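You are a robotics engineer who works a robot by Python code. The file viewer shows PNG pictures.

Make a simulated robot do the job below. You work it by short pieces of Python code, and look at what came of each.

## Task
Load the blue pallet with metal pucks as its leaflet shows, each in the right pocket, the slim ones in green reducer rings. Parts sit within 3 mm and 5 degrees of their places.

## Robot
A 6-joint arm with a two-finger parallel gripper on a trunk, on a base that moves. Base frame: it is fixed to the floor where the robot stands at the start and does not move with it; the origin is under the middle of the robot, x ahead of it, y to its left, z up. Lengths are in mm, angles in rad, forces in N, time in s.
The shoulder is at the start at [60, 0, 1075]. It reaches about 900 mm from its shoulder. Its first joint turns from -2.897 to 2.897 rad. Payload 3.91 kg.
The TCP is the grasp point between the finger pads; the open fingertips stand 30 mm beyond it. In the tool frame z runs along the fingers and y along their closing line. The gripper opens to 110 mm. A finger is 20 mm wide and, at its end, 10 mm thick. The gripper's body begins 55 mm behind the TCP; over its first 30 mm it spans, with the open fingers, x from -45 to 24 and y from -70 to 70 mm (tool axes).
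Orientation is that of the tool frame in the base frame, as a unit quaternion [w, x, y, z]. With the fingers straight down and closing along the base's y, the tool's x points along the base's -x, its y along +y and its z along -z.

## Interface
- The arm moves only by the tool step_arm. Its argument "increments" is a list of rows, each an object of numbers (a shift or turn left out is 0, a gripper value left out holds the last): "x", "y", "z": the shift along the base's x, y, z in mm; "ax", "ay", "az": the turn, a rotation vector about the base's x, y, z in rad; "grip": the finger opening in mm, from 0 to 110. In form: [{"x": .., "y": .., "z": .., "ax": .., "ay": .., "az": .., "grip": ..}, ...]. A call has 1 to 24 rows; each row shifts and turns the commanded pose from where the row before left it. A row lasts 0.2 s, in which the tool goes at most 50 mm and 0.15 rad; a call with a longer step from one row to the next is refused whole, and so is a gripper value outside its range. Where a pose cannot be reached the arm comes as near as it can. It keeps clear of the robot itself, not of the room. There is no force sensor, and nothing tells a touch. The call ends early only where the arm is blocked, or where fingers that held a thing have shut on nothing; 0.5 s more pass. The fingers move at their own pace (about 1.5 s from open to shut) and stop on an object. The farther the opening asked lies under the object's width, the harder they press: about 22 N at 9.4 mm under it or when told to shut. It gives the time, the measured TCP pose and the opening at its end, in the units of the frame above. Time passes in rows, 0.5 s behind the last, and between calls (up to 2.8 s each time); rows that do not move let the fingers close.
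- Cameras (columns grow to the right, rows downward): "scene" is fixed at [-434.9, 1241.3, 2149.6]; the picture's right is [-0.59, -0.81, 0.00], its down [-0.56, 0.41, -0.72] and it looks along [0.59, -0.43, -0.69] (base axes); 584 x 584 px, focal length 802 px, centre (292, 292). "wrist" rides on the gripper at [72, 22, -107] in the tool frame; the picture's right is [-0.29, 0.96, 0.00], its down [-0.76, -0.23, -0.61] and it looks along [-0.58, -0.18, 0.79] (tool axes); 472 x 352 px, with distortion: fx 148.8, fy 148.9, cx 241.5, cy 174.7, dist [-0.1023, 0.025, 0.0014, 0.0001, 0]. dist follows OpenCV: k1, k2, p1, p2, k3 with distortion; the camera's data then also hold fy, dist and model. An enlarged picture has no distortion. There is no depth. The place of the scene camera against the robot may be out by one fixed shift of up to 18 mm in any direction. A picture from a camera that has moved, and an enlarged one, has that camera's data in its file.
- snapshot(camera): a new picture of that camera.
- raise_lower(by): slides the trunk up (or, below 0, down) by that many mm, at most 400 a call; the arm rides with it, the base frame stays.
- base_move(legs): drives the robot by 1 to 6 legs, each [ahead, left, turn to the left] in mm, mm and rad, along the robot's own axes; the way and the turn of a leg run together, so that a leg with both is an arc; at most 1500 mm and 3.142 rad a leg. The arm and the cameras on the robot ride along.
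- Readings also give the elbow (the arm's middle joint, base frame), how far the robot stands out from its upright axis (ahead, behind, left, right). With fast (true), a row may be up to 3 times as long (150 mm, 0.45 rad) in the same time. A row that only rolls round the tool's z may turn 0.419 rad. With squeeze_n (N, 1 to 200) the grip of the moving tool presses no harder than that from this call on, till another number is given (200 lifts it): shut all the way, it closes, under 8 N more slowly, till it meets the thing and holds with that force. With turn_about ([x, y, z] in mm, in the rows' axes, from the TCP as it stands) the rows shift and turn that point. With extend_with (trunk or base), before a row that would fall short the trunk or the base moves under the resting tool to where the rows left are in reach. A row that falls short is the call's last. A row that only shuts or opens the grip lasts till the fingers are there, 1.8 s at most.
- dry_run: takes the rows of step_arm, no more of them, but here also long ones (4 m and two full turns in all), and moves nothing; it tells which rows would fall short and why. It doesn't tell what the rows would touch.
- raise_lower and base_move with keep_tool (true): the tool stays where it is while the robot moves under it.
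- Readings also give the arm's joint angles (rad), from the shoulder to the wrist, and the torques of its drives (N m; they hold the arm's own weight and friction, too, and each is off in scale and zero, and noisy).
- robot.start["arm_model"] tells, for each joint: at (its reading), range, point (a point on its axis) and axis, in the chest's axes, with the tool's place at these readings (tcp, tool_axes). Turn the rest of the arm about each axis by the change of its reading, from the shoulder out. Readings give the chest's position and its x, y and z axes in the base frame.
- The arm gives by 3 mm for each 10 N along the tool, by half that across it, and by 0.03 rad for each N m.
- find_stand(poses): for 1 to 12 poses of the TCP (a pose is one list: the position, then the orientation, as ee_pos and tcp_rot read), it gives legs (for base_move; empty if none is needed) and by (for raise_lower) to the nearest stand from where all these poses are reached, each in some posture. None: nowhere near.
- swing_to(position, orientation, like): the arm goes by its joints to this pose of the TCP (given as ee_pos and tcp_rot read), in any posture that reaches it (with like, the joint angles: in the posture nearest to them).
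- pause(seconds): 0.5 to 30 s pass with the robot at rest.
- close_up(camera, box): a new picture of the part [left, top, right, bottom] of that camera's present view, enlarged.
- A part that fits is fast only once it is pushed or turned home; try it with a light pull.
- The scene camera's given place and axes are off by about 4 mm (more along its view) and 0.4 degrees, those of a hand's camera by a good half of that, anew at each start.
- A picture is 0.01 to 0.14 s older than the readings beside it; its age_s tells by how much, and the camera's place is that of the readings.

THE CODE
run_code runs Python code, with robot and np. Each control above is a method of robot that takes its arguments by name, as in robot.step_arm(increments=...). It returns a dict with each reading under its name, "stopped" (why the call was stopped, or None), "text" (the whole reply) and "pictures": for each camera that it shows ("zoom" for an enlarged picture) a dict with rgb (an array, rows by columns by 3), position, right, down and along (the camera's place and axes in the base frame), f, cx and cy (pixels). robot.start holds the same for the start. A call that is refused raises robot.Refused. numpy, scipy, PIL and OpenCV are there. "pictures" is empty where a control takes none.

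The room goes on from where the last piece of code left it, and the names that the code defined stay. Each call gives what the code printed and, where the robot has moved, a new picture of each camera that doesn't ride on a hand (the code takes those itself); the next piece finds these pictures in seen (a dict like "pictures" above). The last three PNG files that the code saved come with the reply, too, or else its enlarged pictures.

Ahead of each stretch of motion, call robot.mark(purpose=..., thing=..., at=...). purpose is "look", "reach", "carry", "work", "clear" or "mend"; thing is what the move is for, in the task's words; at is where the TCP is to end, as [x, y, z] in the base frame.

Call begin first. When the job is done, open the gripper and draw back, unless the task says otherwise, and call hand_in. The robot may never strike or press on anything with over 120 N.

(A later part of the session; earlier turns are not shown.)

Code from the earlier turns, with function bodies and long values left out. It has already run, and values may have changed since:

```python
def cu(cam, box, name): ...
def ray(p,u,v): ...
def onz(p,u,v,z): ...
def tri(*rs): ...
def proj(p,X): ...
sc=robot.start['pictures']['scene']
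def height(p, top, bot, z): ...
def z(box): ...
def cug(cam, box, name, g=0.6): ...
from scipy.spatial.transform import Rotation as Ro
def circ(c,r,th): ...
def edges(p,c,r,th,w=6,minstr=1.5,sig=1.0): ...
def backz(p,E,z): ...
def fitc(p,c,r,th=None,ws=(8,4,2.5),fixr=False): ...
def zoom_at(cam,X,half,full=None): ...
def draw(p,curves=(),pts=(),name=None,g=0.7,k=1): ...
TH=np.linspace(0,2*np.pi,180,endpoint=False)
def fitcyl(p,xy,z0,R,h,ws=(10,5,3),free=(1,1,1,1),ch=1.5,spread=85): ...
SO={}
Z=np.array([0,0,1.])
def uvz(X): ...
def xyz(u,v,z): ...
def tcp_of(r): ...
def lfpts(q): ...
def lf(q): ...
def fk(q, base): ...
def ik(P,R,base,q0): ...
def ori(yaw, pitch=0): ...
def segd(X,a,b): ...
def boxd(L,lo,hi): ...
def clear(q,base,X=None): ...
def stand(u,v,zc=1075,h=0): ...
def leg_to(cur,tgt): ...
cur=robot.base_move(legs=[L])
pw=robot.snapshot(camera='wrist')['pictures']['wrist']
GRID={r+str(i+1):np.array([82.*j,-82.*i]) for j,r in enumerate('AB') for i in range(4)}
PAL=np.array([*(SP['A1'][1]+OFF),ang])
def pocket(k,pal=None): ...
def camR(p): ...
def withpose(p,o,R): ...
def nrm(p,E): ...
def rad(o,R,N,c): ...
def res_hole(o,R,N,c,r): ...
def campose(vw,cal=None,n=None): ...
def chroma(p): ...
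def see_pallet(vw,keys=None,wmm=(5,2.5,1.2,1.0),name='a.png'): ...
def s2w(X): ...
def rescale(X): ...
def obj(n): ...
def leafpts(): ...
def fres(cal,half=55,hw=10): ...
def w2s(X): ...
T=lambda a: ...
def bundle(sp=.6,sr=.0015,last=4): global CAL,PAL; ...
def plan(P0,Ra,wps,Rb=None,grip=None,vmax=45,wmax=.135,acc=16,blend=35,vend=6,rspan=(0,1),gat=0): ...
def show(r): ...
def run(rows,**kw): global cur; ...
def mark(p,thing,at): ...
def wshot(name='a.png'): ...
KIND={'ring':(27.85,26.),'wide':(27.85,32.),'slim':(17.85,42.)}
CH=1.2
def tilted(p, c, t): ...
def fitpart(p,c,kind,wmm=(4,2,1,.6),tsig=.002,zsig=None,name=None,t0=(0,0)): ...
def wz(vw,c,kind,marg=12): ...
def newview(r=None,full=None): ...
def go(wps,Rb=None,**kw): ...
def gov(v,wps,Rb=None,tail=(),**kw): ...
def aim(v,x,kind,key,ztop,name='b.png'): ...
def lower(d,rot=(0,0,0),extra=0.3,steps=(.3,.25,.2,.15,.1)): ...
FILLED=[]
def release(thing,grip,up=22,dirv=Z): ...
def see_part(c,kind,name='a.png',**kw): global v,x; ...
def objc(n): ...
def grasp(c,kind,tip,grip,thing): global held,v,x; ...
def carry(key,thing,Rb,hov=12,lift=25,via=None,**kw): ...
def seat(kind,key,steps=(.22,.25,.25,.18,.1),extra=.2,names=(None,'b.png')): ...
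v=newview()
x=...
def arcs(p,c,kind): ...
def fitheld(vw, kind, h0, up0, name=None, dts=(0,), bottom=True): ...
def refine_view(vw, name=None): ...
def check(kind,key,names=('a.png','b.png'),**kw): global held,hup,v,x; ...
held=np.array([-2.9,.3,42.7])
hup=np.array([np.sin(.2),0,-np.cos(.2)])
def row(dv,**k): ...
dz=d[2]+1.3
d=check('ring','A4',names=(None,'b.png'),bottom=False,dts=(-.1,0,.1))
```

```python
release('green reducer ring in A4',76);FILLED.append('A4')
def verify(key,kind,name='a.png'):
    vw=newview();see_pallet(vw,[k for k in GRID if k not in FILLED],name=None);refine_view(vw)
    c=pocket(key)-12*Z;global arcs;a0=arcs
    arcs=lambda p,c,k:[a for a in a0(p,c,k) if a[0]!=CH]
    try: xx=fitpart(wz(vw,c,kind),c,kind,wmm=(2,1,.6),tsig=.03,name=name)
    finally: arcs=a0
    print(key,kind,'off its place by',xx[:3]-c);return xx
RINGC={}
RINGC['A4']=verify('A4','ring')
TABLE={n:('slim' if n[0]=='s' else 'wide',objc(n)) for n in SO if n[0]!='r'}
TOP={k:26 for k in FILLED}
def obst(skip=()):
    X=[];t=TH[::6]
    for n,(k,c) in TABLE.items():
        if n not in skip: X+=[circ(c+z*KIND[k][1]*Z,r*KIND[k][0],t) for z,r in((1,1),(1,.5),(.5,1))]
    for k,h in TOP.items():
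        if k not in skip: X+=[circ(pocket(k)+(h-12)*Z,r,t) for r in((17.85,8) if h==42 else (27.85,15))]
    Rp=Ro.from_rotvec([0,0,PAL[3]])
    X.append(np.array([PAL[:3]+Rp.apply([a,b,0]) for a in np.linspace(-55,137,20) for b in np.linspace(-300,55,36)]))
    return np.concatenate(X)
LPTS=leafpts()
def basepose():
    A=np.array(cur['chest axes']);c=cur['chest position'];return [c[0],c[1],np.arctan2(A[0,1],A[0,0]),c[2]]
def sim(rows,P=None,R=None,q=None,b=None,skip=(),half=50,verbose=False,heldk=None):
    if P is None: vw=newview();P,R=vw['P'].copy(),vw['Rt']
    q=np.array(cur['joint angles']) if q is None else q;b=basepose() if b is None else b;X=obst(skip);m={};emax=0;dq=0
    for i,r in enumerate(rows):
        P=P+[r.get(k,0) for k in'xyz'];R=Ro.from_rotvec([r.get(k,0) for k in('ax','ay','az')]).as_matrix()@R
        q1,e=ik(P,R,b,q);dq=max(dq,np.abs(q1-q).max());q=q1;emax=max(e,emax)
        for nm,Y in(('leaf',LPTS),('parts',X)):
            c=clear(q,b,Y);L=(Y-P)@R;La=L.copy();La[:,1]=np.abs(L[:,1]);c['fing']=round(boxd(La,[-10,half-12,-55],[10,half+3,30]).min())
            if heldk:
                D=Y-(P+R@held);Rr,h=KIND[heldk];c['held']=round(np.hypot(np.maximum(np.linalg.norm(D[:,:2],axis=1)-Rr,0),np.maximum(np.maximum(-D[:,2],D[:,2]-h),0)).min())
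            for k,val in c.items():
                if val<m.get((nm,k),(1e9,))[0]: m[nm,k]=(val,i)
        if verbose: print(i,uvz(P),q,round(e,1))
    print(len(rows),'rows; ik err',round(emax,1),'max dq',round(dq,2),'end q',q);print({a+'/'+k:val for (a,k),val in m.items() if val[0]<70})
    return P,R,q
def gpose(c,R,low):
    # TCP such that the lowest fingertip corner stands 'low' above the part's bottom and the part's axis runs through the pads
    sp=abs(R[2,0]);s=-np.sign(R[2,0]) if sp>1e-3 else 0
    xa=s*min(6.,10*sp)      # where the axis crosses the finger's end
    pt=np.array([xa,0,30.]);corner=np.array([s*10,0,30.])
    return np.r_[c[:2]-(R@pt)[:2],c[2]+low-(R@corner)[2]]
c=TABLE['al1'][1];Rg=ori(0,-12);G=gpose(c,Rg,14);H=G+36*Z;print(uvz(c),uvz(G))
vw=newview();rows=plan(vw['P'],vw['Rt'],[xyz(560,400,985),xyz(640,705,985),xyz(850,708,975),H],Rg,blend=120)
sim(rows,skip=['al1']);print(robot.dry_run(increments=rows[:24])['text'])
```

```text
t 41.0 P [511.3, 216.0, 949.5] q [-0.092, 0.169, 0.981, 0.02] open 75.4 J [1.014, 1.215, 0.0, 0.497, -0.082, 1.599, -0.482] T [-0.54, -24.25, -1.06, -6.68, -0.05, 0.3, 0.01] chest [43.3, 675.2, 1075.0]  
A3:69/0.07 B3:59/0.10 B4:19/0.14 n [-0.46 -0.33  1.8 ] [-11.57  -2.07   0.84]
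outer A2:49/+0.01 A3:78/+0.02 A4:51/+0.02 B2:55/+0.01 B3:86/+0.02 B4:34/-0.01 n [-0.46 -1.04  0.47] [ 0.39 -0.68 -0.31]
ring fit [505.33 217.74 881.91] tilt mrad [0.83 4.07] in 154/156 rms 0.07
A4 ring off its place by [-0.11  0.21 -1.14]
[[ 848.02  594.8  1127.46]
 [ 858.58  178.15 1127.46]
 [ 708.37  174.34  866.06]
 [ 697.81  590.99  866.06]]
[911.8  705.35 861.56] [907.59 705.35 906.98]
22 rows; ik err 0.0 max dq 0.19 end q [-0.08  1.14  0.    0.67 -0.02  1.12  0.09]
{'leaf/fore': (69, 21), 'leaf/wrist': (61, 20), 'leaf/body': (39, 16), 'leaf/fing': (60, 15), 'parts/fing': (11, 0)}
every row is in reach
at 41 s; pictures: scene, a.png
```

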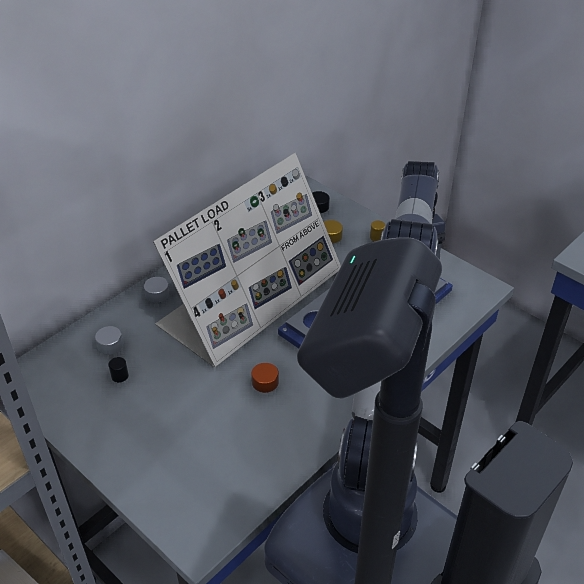

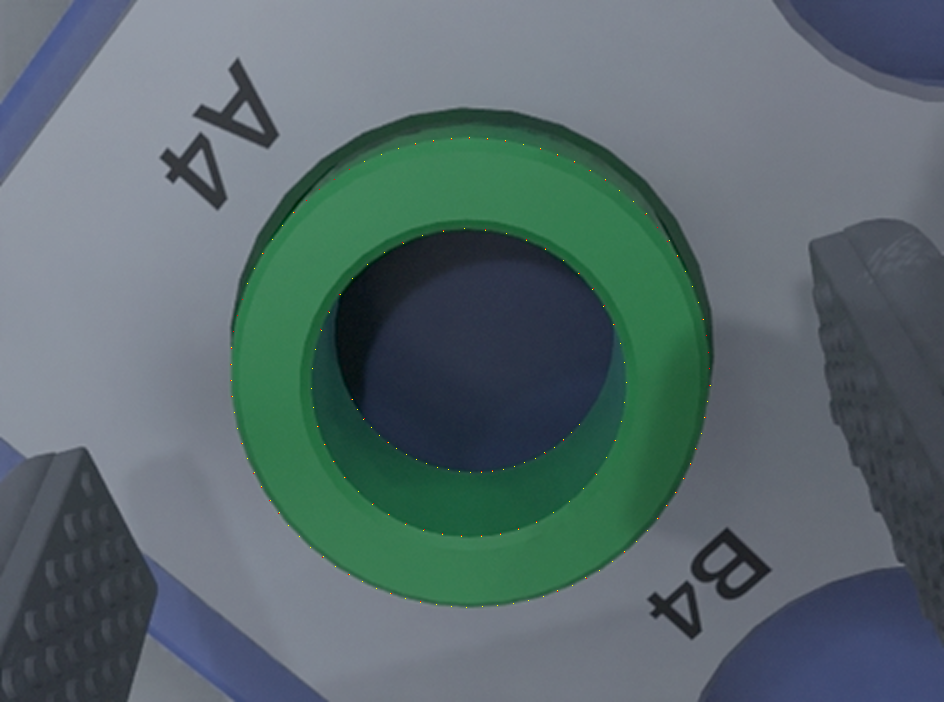

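```python
_=verify('B2','ring',name=None)
mark('reach','wide silver puck',G)
run(rows)
c=see_part(c,'wide');wshot('b.png');
```

```text
A3:66/0.07 B3:59/0.10 B4:18/0.13 n [-0.4  -0.35  1.77] [-11.17  -1.55   1.02]
outer A2:49/+0.01 A3:78/+0.02 A4:51/+0.02 B2:55/+0.01 B3:86/+0.02 B4:34/-0.02 n [-0.44 -1.03  0.49] [ 0.27 -0.54 -0.23]
ring fit [553.61 393.72 881.83] tilt mrad [-4.68  1.52] in 122/158 rms 0.11
B2 ring off its place by [-0.3  -0.65 -1.22]
t 46.5 P [756.8, 864.1, 942.6] q [0.104, -0.091, 0.99, 0.01] open 75.4 J [-0.082, 1.134, 0.0, 0.681, -0.019, 1.115, 0.091] T [-0.29, -24.55, -0.7, -6.21, 0.09, -0.29, -0.04] chest [42.4, 678.4, 1075.2]  
wide fit [762.47 864.69 859.64] tilt mrad [-0.29 -0.1 ] in 122/126 rms 0.06
moved [ 0.09  0.   -1.92] TCP [757.4  864.27 941.89]
at 47 s; pictures: scene, a.png, b.png
```

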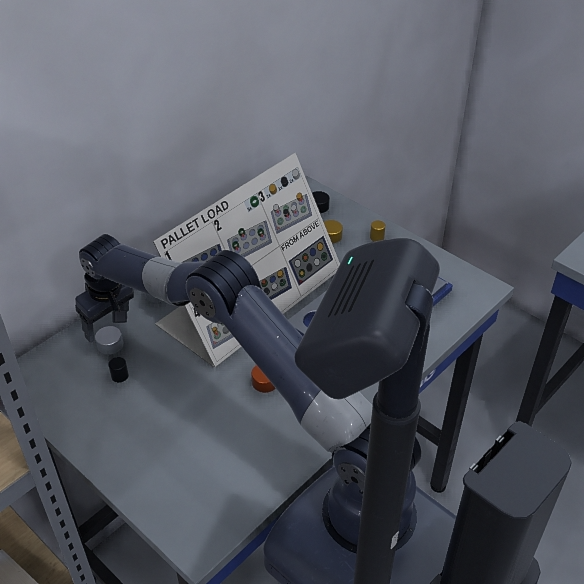

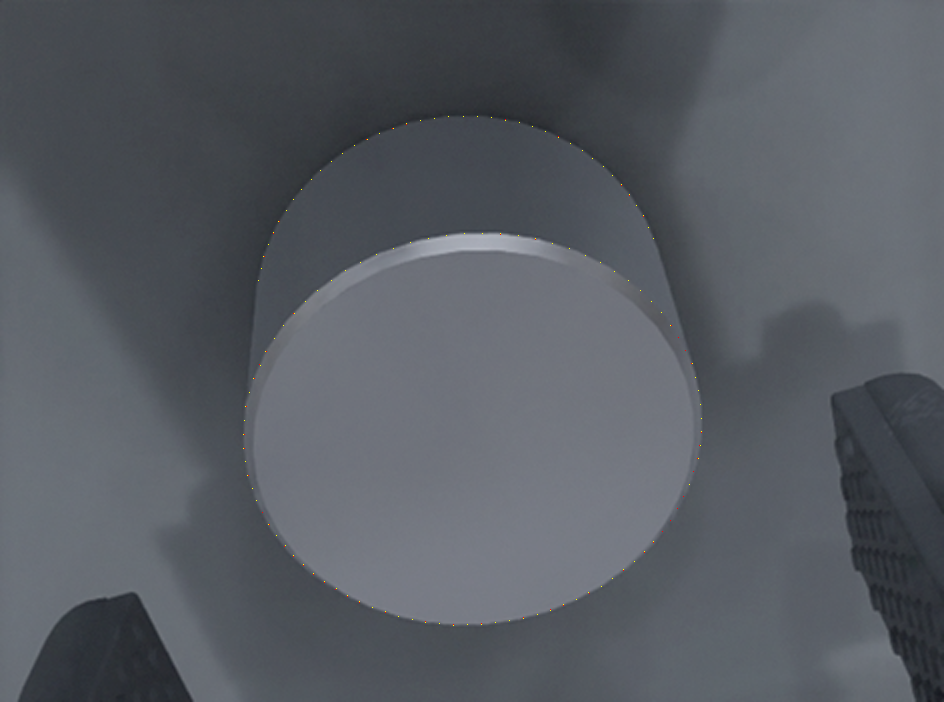

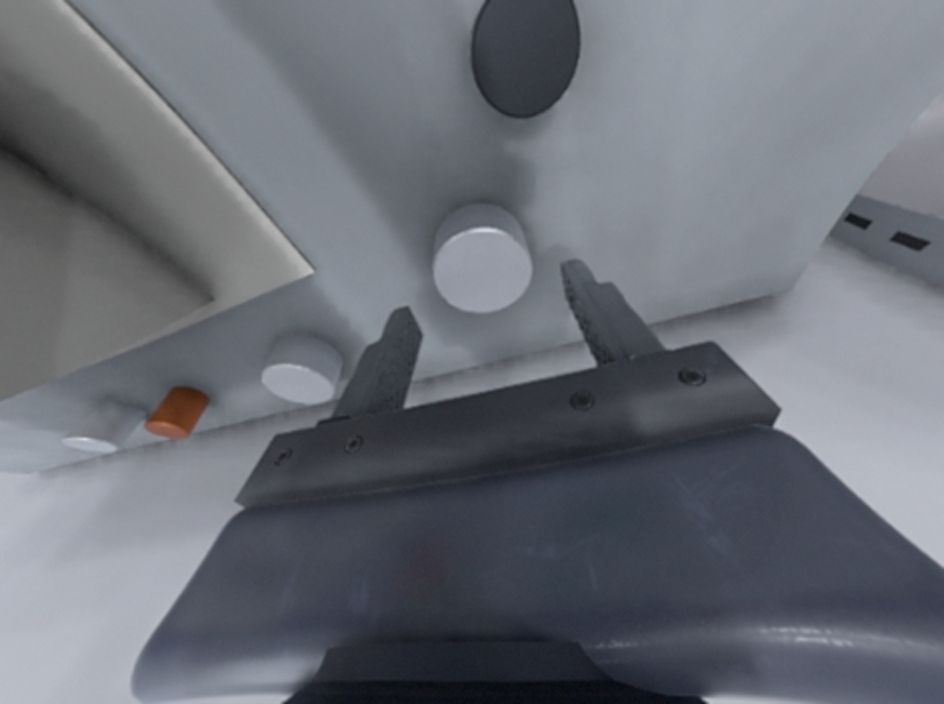

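```python
o,R=campose(v);full=withpose(v['full'],o,R)
for n,uv in[('scu',(84,214)),('sal',(45,222))]:
    c0=onz(full,*uv,860.5+42)-42*Z;print(n,uvz(c0))
    xx=fitpart(wz(v,c0,'slim',20),c0,'slim',wmm=(10,6,3,1.5),zsig=.3,name=n+'.png');TABLE[n]=('slim',xx[:3].copy());print(uvz(xx[:3]))
xx=fitpart(wz(v,TABLE['al2'][1],'wide'),TABLE['al2'][1],'wide');print('al2',uvz(xx[:3]),uvz(TABLE['al2'][1]))
print('foot corner',uvz(onz(full,157,135.5,863)),'back edge',uvz(onz(full,0,200,863)),'table back',uvz(onz(full,250,181,861)),uvz(onz(full,395,146,861)))
pz=cug('wrist',[0,60,240,250],'a.png',.6)
```

```text
scu [960.09 380.55 860.5 ]
slim fit [877.88 546.27 860.47] tilt mrad [-1.74 -0.88] in 66/121 rms 0.11
[965.17 370.86 860.47]
sal [955.14 278.91 860.5 ]
slim fit [889.85 449.55 860.31] tilt mrad [-1.81 -0.82] in 65/115 rms 0.11
[958.68 273.62 860.31]
wide fit [842.35 705.81 860.99] tilt mrad [-3.72 -4.74] in 107/124 rms 0.10
al2 [960.37 534.24 860.99] [961.11 532.77 861.56]
foot corner [889.29 598.74 863.  ] back edge [905.   214.99 863.  ] table back [1027.62  688.12  861.  ] [1026.09  939.66  861.  ]
at 47 s; pictures: scu.png, sal.png, a.png
```

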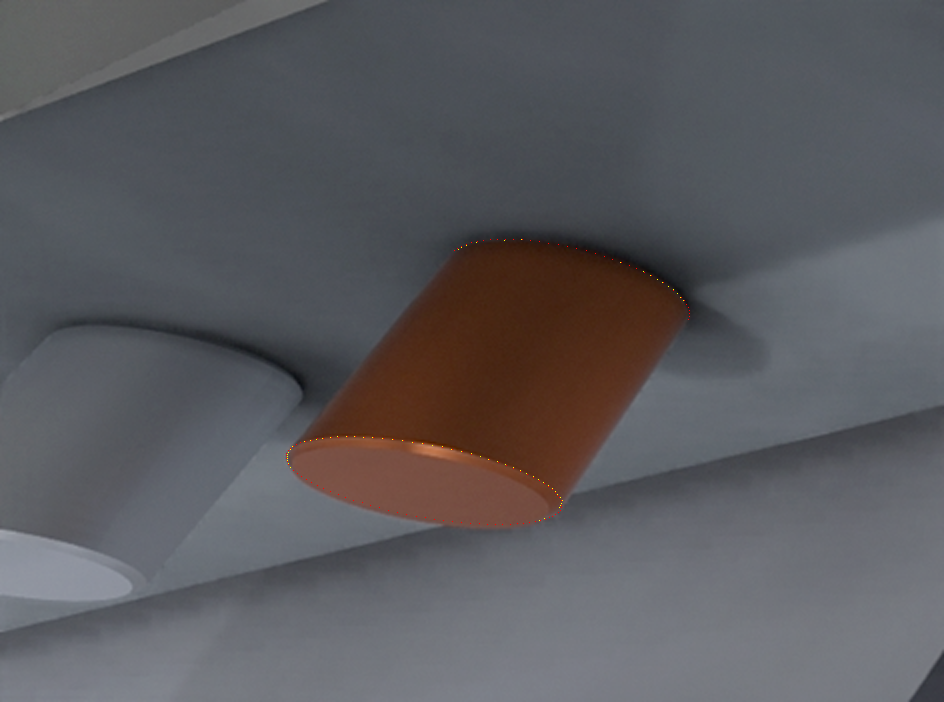

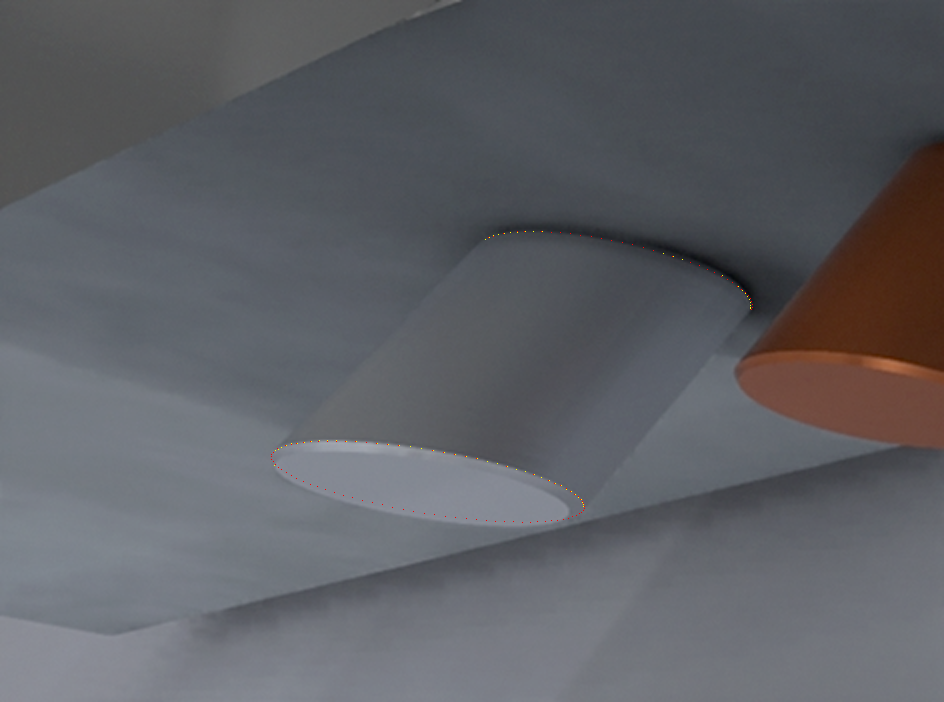

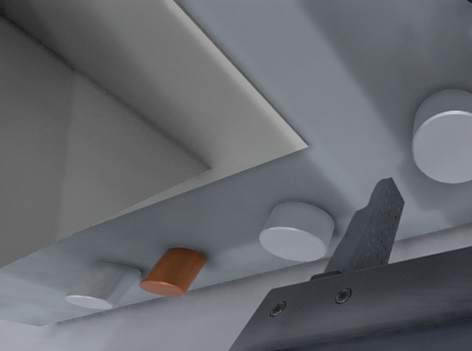

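```python
def grasp(c,kind,low,grip,thing,Rg,via=()):
    global v,x,held,hup
    c=see_part(c,kind,name=None);G=gpose(c,Rg,low)
    mark('reach',thing,G);gov(v,list(via)+[G],tail=[{'grip':grip}],vmax=20)
    v=newview();h0=(c-v['P'])@v['Rt'];h0[1]=.3;x,held,hup=fitheld(v,kind,h0,Z@v['Rt'],'c.png');print('held',held)
    return (not cur['stopped']) and abs(cur['opening']-2*KIND[kind][0]+1.5)<3
def level(yaw):  # tool orientation at this yaw that stands the held part upright
    return ori(yaw,np.degrees(np.arctan2(hup[0],-hup[2])))
def carry_rows(key,Rb,via,hov=10,lift=25,**kw):
    H=pocket(key)+hov*Z-Rb@held
    return plan(v['P'],v['Rt'],via+[H+lift*Z,H],Rb,**{'blend':60,'vmax':48,**kw}),H
ok=grasp(c,'wide',15,40,'wide silver puck',Rg)
rows,H=carry_rows('A3',level(-20),[np.r_[v['P'][:2],985],xyz(640,700,990),xyz(560,420,990)],lift=30)
sim(rows,skip=['al1'],half=40,heldk='wide');print(robot.dry_run(increments=rows[:24])['text'])
```

```text
wide fit [762.45 864.67 859.64] tilt mrad [-0.24  0.21] in 118/125 rms 0.07
moved [-0.02 -0.02 -0.  ] TCP [757.4  864.27 941.89]
4 rows
t 48.2 P [759.5, 864.0, 906.3] q [0.104, -0.09, 0.99, 0.009] open 54.7 J [-0.08, 1.189, 0.0, 0.686, -0.021, 1.058, 0.089] T [-0.53, -24.7, -1.03, -6.11, 0.04, -0.2, -0.01] chest [42.5, 678.5, 1075.2]  
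wide held fit [762.03 864.44 861.62] tilt mrad [ 0.07 -3.35] turned -3.3 in 108/112 rms 0.07
held [ 6.4  0.4 45.6]
21 rows; ik err 0.0 max dq 0.24 end q [ 1.03  0.81  0.    1.3   0.17  0.88 -0.78]
{'leaf/fore': (67, 0), 'leaf/wrist': (60, 0), 'leaf/body': (36, 4), 'leaf/fing': (66, 4), 'parts/fing': (17, 20), 'parts/held': (10, 20)}
every row is in reach
at 48 s; pictures: scene, c.png
```

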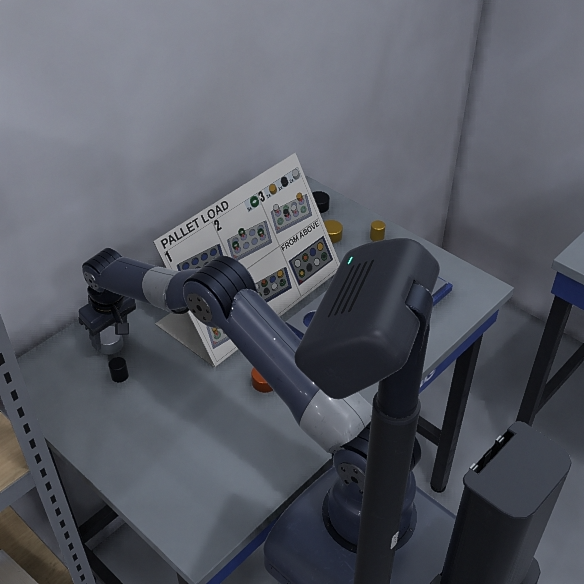

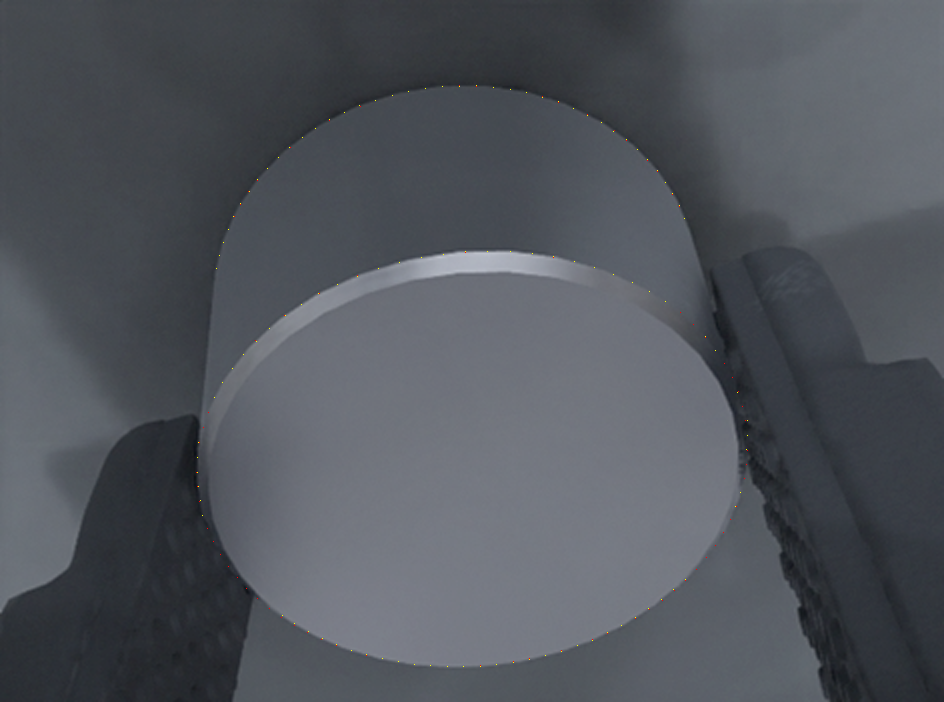

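```python
mark('carry','wide silver puck to pocket A3',H-22*Z)
run(rows);d=check('wide','A3',dts=(-.03,0,.03))
```

```text
t 53.4 P [485.6, 299.0, 951.8] q [0.104, 0.077, 0.992, -0.009] open 54.6 J [1.025, 0.801, 0.0, 1.306, 0.173, 0.88, -0.784] T [-0.79, -20.58, -0.88, -5.71, 0.14, -0.25, 0.04] chest [41.9, 677.0, 1073.9]  
A2:58/0.05 B1:90/0.07 B3:25/0.08 B4:60/0.09 n [-0.27 -1.77  0.92] [ 0.16 -1.42 -0.63]
outer A1:31/+0.01 A2:85/+0.05 A3:50/+0.02 A4:40/-0.02 B1:83/+0.03 B2:54/-0.01 B3:24/+0.16 B4:49/-0.01 n [-0.21 -1.79  0.89] [ 0.22 -0.53 -0.5 ]
wide held fit [490.16 297.18 905.87] tilt mrad [ 1.01 -2.09] turned 2.2 in 108/114 rms 0.07
to floor [ -0.7    0.78 -22.82] (along closing 0.66, across 0.81) held [ 6.5   0.43 45.49] was [ 6.4  0.4 45.6]
at 53 s; pictures: scene, a.png, b.png
```

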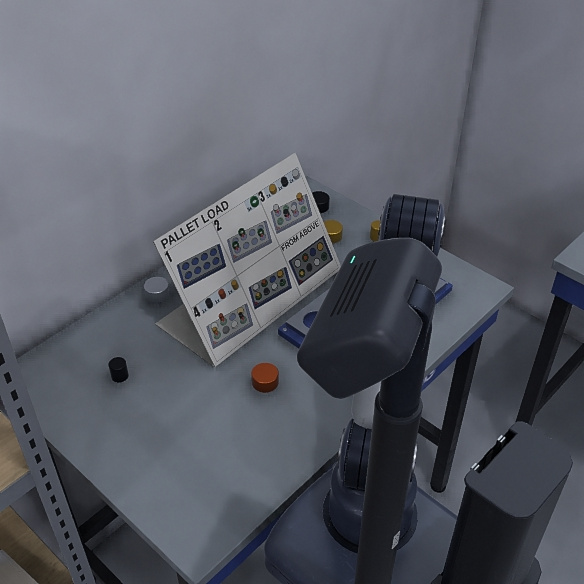

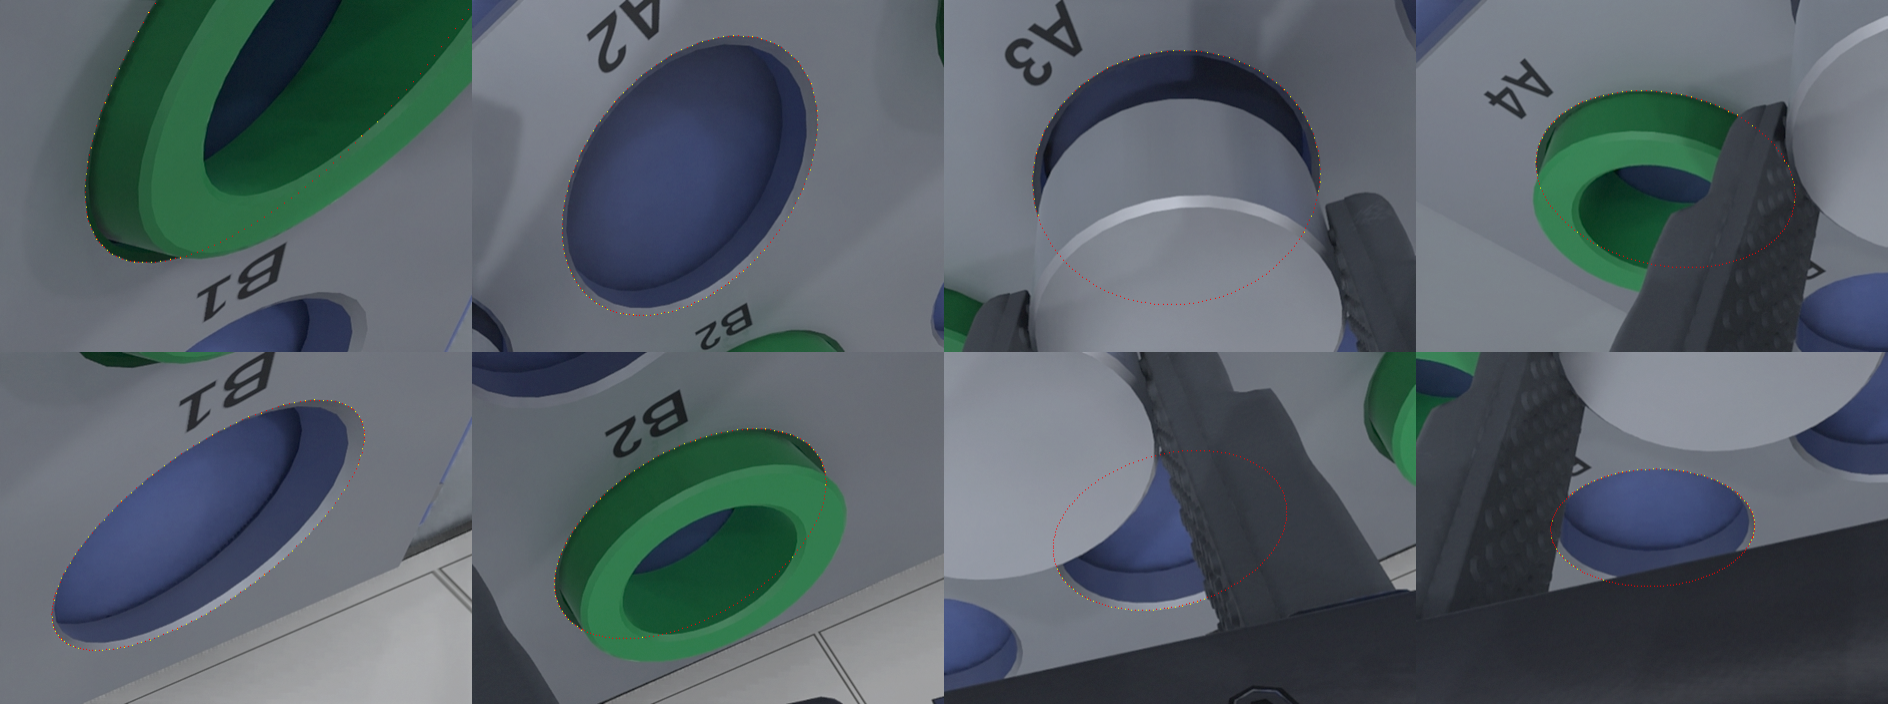

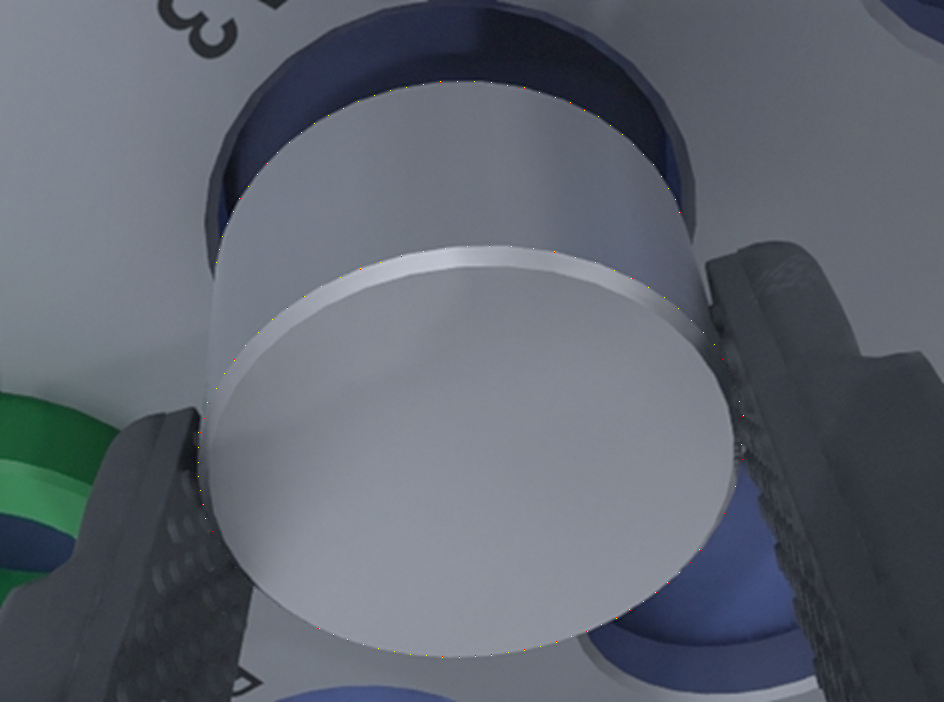

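```python
for k in('A4','B2','A1'): _=verify(k,'ring',name=None)
def to_mouth(kind,key,depth=12,gap=.8,**kw):
    dz=d[2]+depth+gap
    run([row([d[0]*.7,d[1]*.7,dz*.6]),row([d[0]*.3,d[1]*.3,dz*.4])]);return check(kind,key,names=(None,'a.png'),**kw)
d=to_mouth('wide','A3')
```

```text
A2:57/0.06 A3:6/0.04 B1:90/0.07 B3:25/0.06 B4:60/0.08 n [-0.27 -1.78  0.93] [ 0.2  -1.33 -0.6 ]
outer A1:30/+0.01 A2:83/+0.05 A3:48/+0.02 A4:40/+0.00 B1:83/+0.03 B2:54/-0.01 B3:24/+0.16 B4:49/-0.01 n [-0.22 -1.78  0.9 ] [ 0.11 -0.5  -0.51]
ring fit [504.31 219.53 883.17] tilt mrad [ 6.15 -1.34] in 90/115 rms 0.12
A4 ring off its place by [-1.13  1.99  0.11]
A2:57/0.06 A3:5/0.03 B1:90/0.07 B3:25/0.05 B4:60/0.09 n [-0.27 -1.79  0.93] [ 0.23 -1.3  -0.53]
outer A1:30/+0.01 A2:84/+0.05 A3:48/+0.03 A4:39/-0.00 B1:83/+0.03 B2:54/-0.00 B3:24/+0.16 B4:51/-0.01 n [-0.22 -1.79  0.9 ] [ 0.16 -0.54 -0.47]
ring fit [553.81 394.54 881.55] tilt mrad [ 2.69 -5.68] in 117/158 rms 0.09
B2 ring off its place by [-0.09  0.17 -1.5 ]
A2:56/0.05 A3:5/0.05 B1:90/0.07 B3:25/0.06 B4:60/0.09 n [-0.27 -1.78  0.93] [ 0.17 -1.37 -0.6 ]
outer A1:31/+0.01 A2:84/+0.05 A3:48/+0.03 A4:40/-0.01 B1:83/+0.03 B2:54/-0.01 B3:24/+0.16 B4:51/-0.01 n [-0.22 -1.79  0.89] [ 0.19 -0.57 -0.51]
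ring fit [455.96 457.32 882.9 ] tilt mrad [-4.67  4.47] in 79/85 rms 0.11
A1 ring off its place by [-1.54 -1.5  -0.16]
t 54.1 P [484.4, 299.3, 941.2] q [0.104, 0.077, 0.992, -0.008] open 54.6 J [1.025, 0.815, 0.0, 1.316, 0.176, 0.855, -0.791] T [-0.57, -20.92, -0.85, -5.7, 0.28, -0.24, 0.0] chest [41.9, 676.9, 1073.9]  
A2:58/0.05 B1:90/0.07 B3:36/0.05 B4:46/0.11 n [-0.02 -1.41  1.29] [-0.12 -1.24 -1.69]
outer A1:30/+0.01 A2:84/+0.04 A3:48/-0.01 A4:35/+0.01 B1:86/+0.03 B2:53/+0.00 B3:31/+0.04 B4:36/+0.02 n [ 0.06 -1.38  1.23] [-0.3  -1.14 -1.27]
wide held fit [488.96 298.05 895.27] tilt mrad [ 1.86 -1.72] turned -0.1 in 109/114 rms 0.07
to floor [  0.5   -0.08 -12.22] (along closing -0.01, across -0.50) held [ 6.48  0.45 45.49] was [ 6.5   0.43 45.49]
at 54 s; pictures: scene, a.png
```

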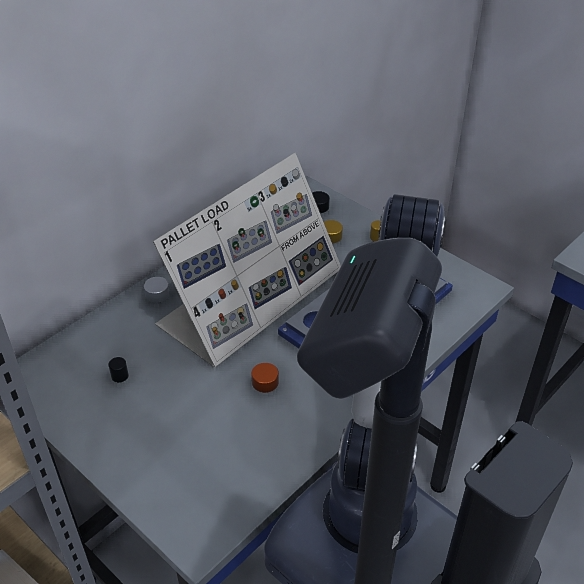

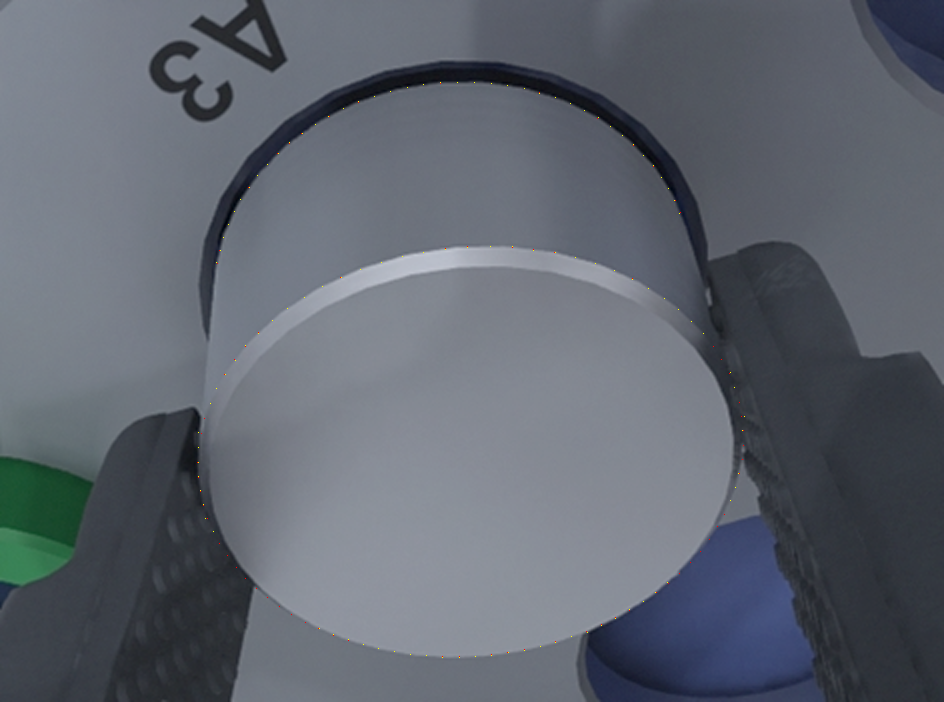

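```python
def insert(kind,key,g=.8,extra=.3,**kw):
    dz=d[2]-extra+1.2;n=[.35,.4,.25] if kind!='slim' else [.15,.25,.25,.22,.13]
    run([row([d[0]*g,d[1]*g,-1.2])]+[row([0,0,dz*s]) for s in n]);return check(kind,key,names=(None,'b.png'),bottom=False,**{'dts':(-.1,0,.1),**kw})
d=insert('wide','A3')
```

```text
t 55.2 P [486.6, 299.8, 930.5] q [0.104, 0.077, 0.992, -0.009] open 54.6 J [1.025, 0.836, 0.0, 1.323, 0.18, 0.829, -0.796] T [-0.22, -20.32, -0.75, -5.42, 0.28, -0.29, -0.01] chest [41.9, 676.9, 1073.9]  
A2:58/0.05 B1:90/0.06 B3:30/0.10 n [-0.36 -0.46  1.02] [ 0.06 -0.34 -0.04]
outer A2:86/+0.04 A3:43/+0.04 A4:35/+0.00 B1:84/+0.04 B2:52/-0.01 B3:29/-0.00 B4:26/-0.01 n [-0.34 -0.49  0.99] [0.22 0.31 0.15]
wide held fit [489.77 298.24 883.15] tilt mrad [ 0.61 -7.3 ] turned -5.4 in 62/70 rms 0.06
to floor [-0.31 -0.28 -0.09] (along closing -0.32, across 0.27) held [ 6.23  0.42 45.72] was [ 6.48  0.45 45.49]
at 55 s; pictures: scene, b.png
```

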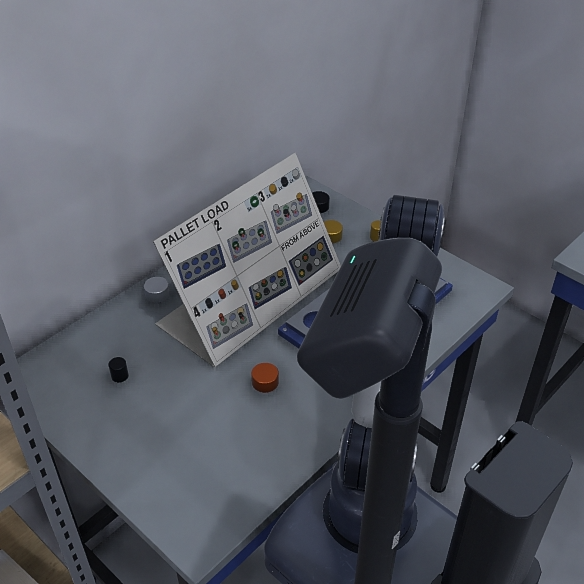

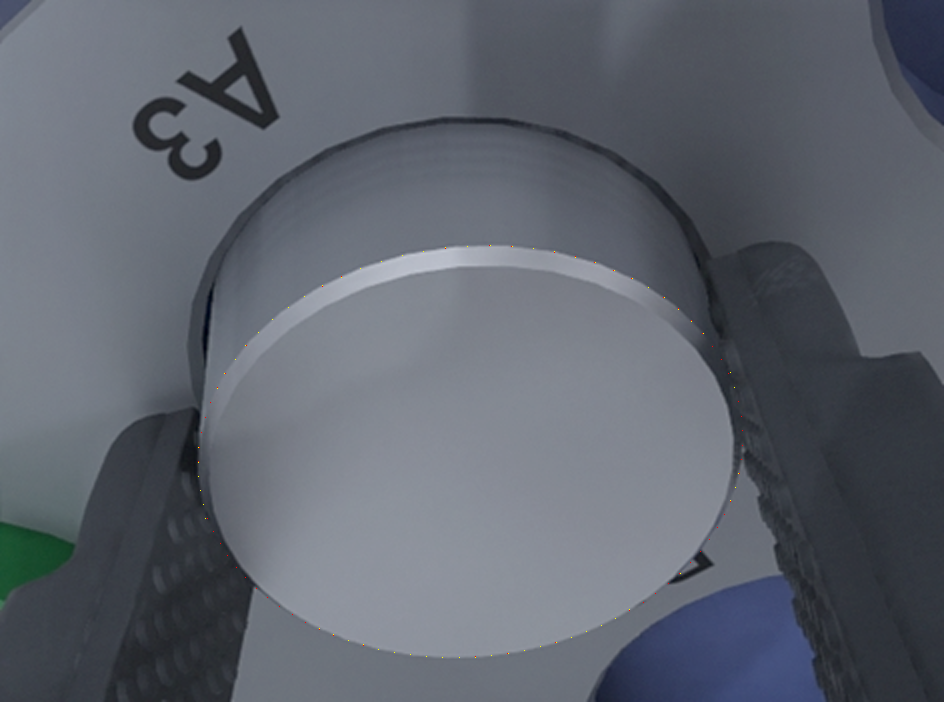

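```python
release('wide silver puck in A3',68,up=28);FILLED.append('A3');TOP['A3']=32;TABLE.pop('al1')
_=verify('A3','wide')
# shelf post: two vertical planes
a=[uvz(onz(pw,430,108,zz))[:2] for zz in(900,1100)];b=[uvz(onz(sc,45,450,zz))[:2] for zz in(868,1050)]
tt=np.linalg.solve(np.c_[a[1]-a[0],b[0]-b[1]],b[0]-a[0]);print('post at',a[0]+tt[0]*(a[1]-a[0]))
aa,bb=np.meshgrid(np.linspace(0,1,30),np.linspace(0,1,30));aa=aa.reshape(-1,1);bb=bb.reshape(-1,1)
STRUT=xyz(892,530,863)+aa*(xyz(900,240,863)-xyz(892,530,863))+bb*(xyz(850,530,1120)-xyz(892,530,863))
LPTS=np.r_[LPTS[:2700],STRUT]
c=xx2=TABLE['al2'][1]+[-1,1,-.6]
for yaw,pitch in[(118,48),(122,52)]:
    Rg=ori(yaw,pitch);G=gpose(c,Rg,14);H=G+34*Z
    vw=newview();rows=plan(vw['P'],vw['Rt'],[xyz(550,380,995),xyz(630,680,990),xyz(925,675,965),H],Rg,blend=110,rspan=(0.02,.8),vmax=48,wmax=.145,grip=78,gat=.2)
    print(yaw,pitch,uvz(G));Pe,Re,qe=sim(rows+[row([0,0,-34])],skip=['al2'],half=52)
```

```text
t 56.5 P [486.2, 299.8, 957.5] q [0.103, 0.078, 0.992, -0.008] open 67.9 J [1.025, 0.789, 0.0, 1.307, 0.171, 0.89, -0.782] T [-1.09, -19.25, -0.94, -5.33, 0.14, -0.23, 0.04] chest [41.8, 677.0, 1073.9]  
A2:56/0.05 B1:90/0.08 B3:60/0.10 B4:84/0.08 n [-0.43 -1.34  1.  ] [-0.62 -3.12 -0.13]
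outer A1:32/-0.01 A2:85/+0.05 A3:48/+0.01 A4:52/-0.02 B1:85/+0.03 B2:51/-0.04 B3:61/+0.02 B4:68/+0.00 n [-0.39 -1.38  0.95] [-0.44 -2.3  -0.05]
wide fit [492.93 296.62 878.05] tilt mrad [-17.45 -38.02] in 60/77 rms 0.08
A3 wide off its place by [ 3.48 -1.34 -5.  ]
post at [ 592.75 1026.5 ]
118 48 [951.74 550.08 902.46]
28 rows; ik err 0.0 max dq 0.2 end q [-0.05  1.35  0.    0.58 -0.92  1.01 -1.58]
{'leaf/fore': (46, 26), 'leaf/wrist': (54, 26), 'leaf/neck': (57, 27), 'leaf/body': (7, 27), 'leaf/cam': (33, 24), 'leaf/fing': (12, 27), 'parts/body': (67, 21), 'parts/fing': (12, 0)}
122 52 [949.75 550.85 901.31]
28 rows; ik err 0.0 max dq 0.2 end q [-0.05  1.31  0.    0.69 -1.05  0.92 -1.5 ]
{'leaf/fore': (49, 26), 'leaf/wrist': (53, 26), 'leaf/neck': (55, 27), 'leaf/body': (7, 26), 'leaf/cam': (28, 24), 'leaf/fing': (10, 27), 'parts/body': (63, 21), 'parts/fing': (12, 0)}
at 57 s; pictures: scene, a.png
```

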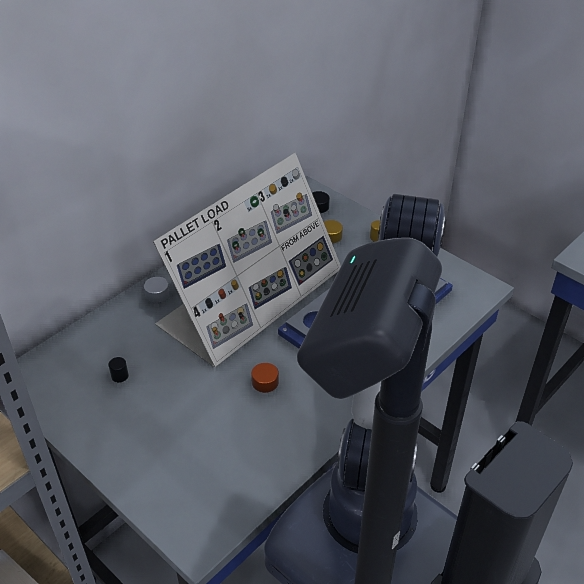

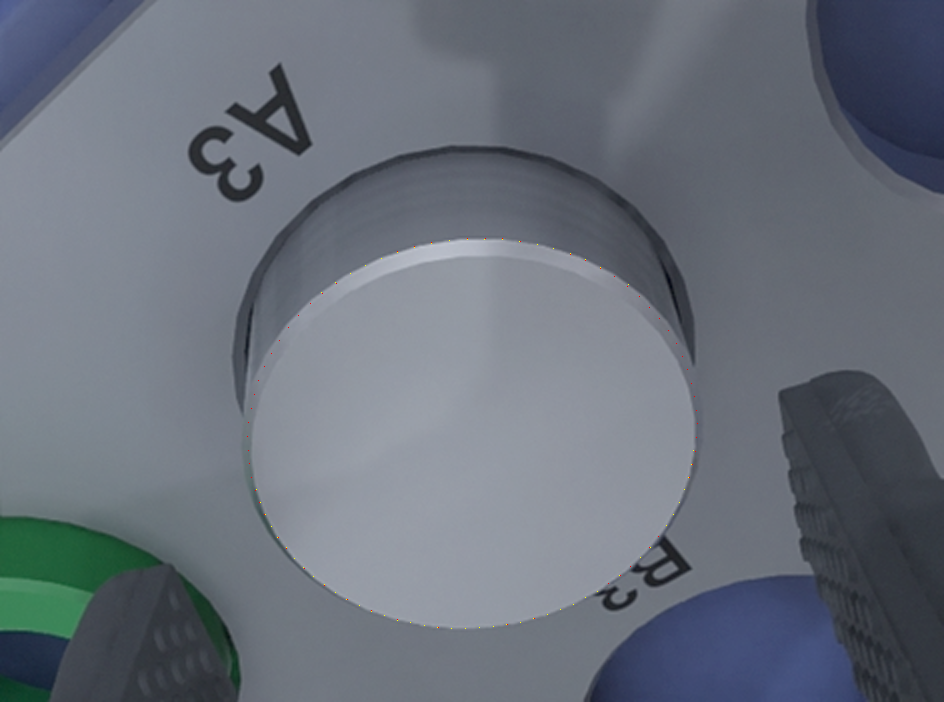

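```python
pzz=withpose(pz,full['position'],camR(full))
A_=onz(pzz,212,169,865);B_=onz(pzz,0,22,865);print('brace foot',uvz(A_),uvz(B_),'foot edge',uvz(onz(pzz,307,148,864)),uvz(onz(pzz,175,0,864)),'cam',uvz(full['position']))
nn=np.cross(A_-B_,Z);nn/=np.linalg.norm(nn)
for uv in[(100,222),(0,273)]:
    o_,d_=ray(pzz,*uv);print(uvz(o_+d_*((A_-o_)@nn)/(d_@nn)))
o_,d_=ray(full,0,200);print(uvz(o_+d_*((A_-o_)@nn)/(d_@nn)))
draw(pzz,name='a.png',k=3,g=.6);
```

```text
brace foot [881.97 517.65 865.  ] [782.75 511.52 865.  ] foot edge [890.41 597.77 864.  ] [801.52 598.2  864.  ] cam [ 816.58  726.32 1029.77]
[861.97 516.41 933.36]
[853.1  515.87 968.04]
[852.97 515.86 961.13]
at 57 s; pictures: a.png
```

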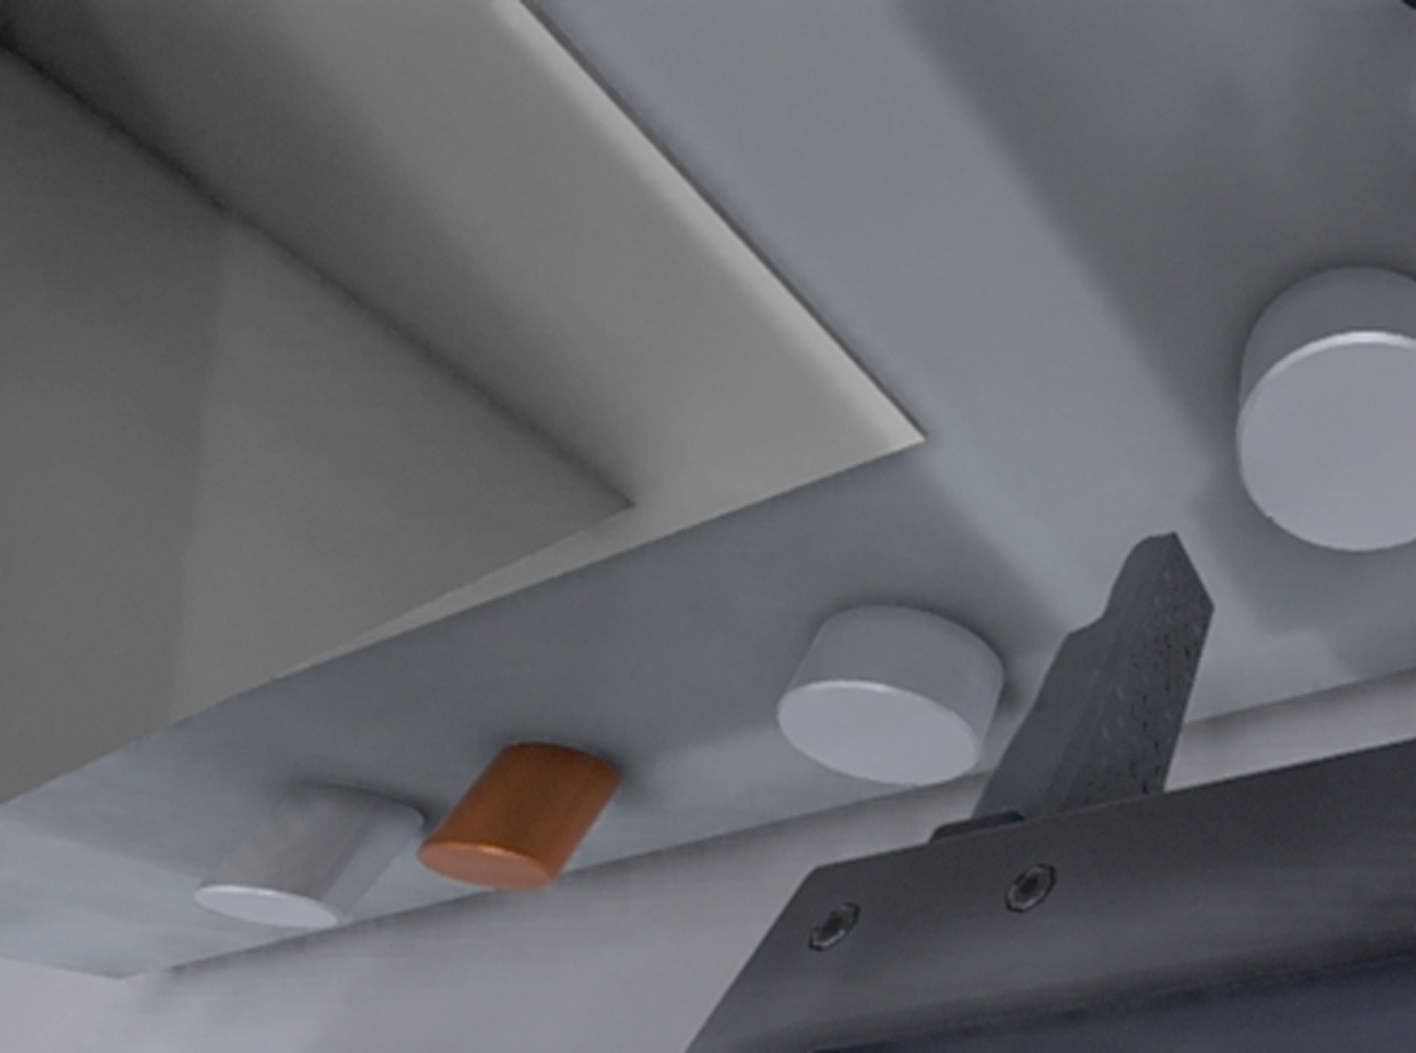

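```python
STRUT=xyz(883,519,865)+aa*(xyz(893,250,865)-xyz(883,519,865))+bb*(xyz(822,516,1078)-xyz(883,519,865))
FOOT=xyz(890,598,864)+aa*(xyz(902,180,864)-xyz(890,598,864))+bb*(xyz(700,592,864)-xyz(890,598,864))
LPTS=np.r_[LPTS[:2700],LPTS[:2700]+xyz(5,2,-3),STRUT,FOOT]
Rg=ori(115,47);G=gpose(c,Rg,14);H=G+34*Z
vw=newview();rows=plan(vw['P'],vw['Rt'],[xyz(560,380,995),xyz(655,680,990),xyz(935,670,965),H],Rg,blend=110,rspan=(0.0,.88),vmax=49,wmax=.148,acc=20,grip=76,gat=.2)
print(uvz(G));Pe,Re,qe=sim(rows+[row([0,0,-34])],skip=['al2'],half=52,verbose=True)
def merged(rows,k=2):
    out=[]
    for i in range(0,len(rows),k):
        out.append({a:float(sum(r.get(a,0) for r in rows[i:i+k])) for a in('x','y','z','ax','ay','az')})
    return out
print(robot.dry_run(increments=merged(rows)+[row([0,0,-34])])['text'])
```

```text
[952.78 550.12 902.73]
0 [536.43 217.54 959.35] [ 1.    0.76  0.    1.35  0.16  0.88 -0.76] 0.0
1 [541.34 251.39 966.78] [ 0.95  0.69  0.    1.44  0.14  0.84 -0.73] 0.0
2 [548.11 297.74 976.88] [ 0.87  0.6   0.    1.56  0.09  0.8  -0.69] 0.0
3 [556.39 344.45 985.08] [ 0.75  0.53  0.    1.65 -0.01  0.78 -0.64] 0.0
4 [565.49 385.7  989.83] [ 0.64  0.48  0.    1.72 -0.11  0.77 -0.58] 0.0
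5 [574.58 421.36 992.27] [ 0.52  0.45  0.    1.76 -0.21  0.78 -0.52] 0.0
6 [583.72 453.81 993.29] [ 0.4   0.43  0.    1.78 -0.31  0.8  -0.48] 0.0
7 [593.   484.2  993.26] [ 0.29  0.43  0.    1.8  -0.4   0.82 -0.44] 0.0
8 [602.22 513.34 992.78] [ 0.18  0.44  0.    1.8  -0.47  0.86 -0.42] 0.0
9 [611.24 541.81 992.3 ] [ 0.08  0.46  0.    1.79 -0.54  0.9  -0.42] 0.0
10 [620.17 570.02 991.83] [-0.02  0.48  0.    1.77 -0.59  0.94 -0.43] 0.0
11 [630.58 597.8  991.23] [-0.11  0.52  0.    1.74 -0.64  0.99 -0.45] 0.0
12 [645.49 623.95 990.2 ] [-0.2   0.56  0.    1.69 -0.68  1.04 -0.5 ] 0.0
13 [666.45 646.77 988.6 ] [-0.26  0.62  0.    1.62 -0.72  1.08 -0.58] 0.0
14 [693.99 664.02 986.35] [-0.3   0.69  0.    1.53 -0.75  1.12 -0.68] 0.0
15 [727.54 673.82 983.48] [-0.31  0.76  0.    1.42 -0.8   1.14 -0.81] 0.0
16 [766.64 676.01 980.03] [-0.3   0.85  0.    1.3  -0.84  1.15 -0.96] 0.0
17 [812.82 674.36 975.91] [-0.28  0.94  0.    1.14 -0.88  1.16 -1.13] 0.0
18 [860.66 670.75 971.21] [-0.26  1.05  0.    0.96 -0.89  1.17 -1.3 ] 0.0
19 [906.39 657.64 964.56] [-0.22  1.17  0.    0.74 -0.88  1.19 -1.45] 0.0
20 [939.47 625.55 954.69] [-0.17  1.27  0.    0.56 -0.86  1.2  -1.56] 0.0
21 [947.21 587.67 945.59] [-0.11  1.3   0.    0.54 -0.86  1.15 -1.6 ] 0.0
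22 [950.96 562.36 939.62] [-0.07  1.31  0.    0.52 -0.86  1.12 -1.62] 0.0
23 [952.78 550.12 936.73] [-0.05  1.32  0.    0.51 -0.86  1.11 -1.64] 0.0
24 [952.78 550.12 902.73] [-0.05  1.38  0.    0.51 -0.88  1.08 -1.6 ] 0.0
25 rows; ik err 0.0 max dq 0.22 end q [-0.05  1.38  0.    0.51 -0.88  1.08 -1.6 ]
{'leaf/fore': (45, 23), 'leaf/wrist': (53, 23), 'leaf/neck': (64, 23), 'leaf/body': (31, 24), 'leaf/cam': (32, 21), 'leaf/fing': (20, 24), 'parts/fing': (13, 0)}
every row is in reach
at 57 s; pictures: scene
```

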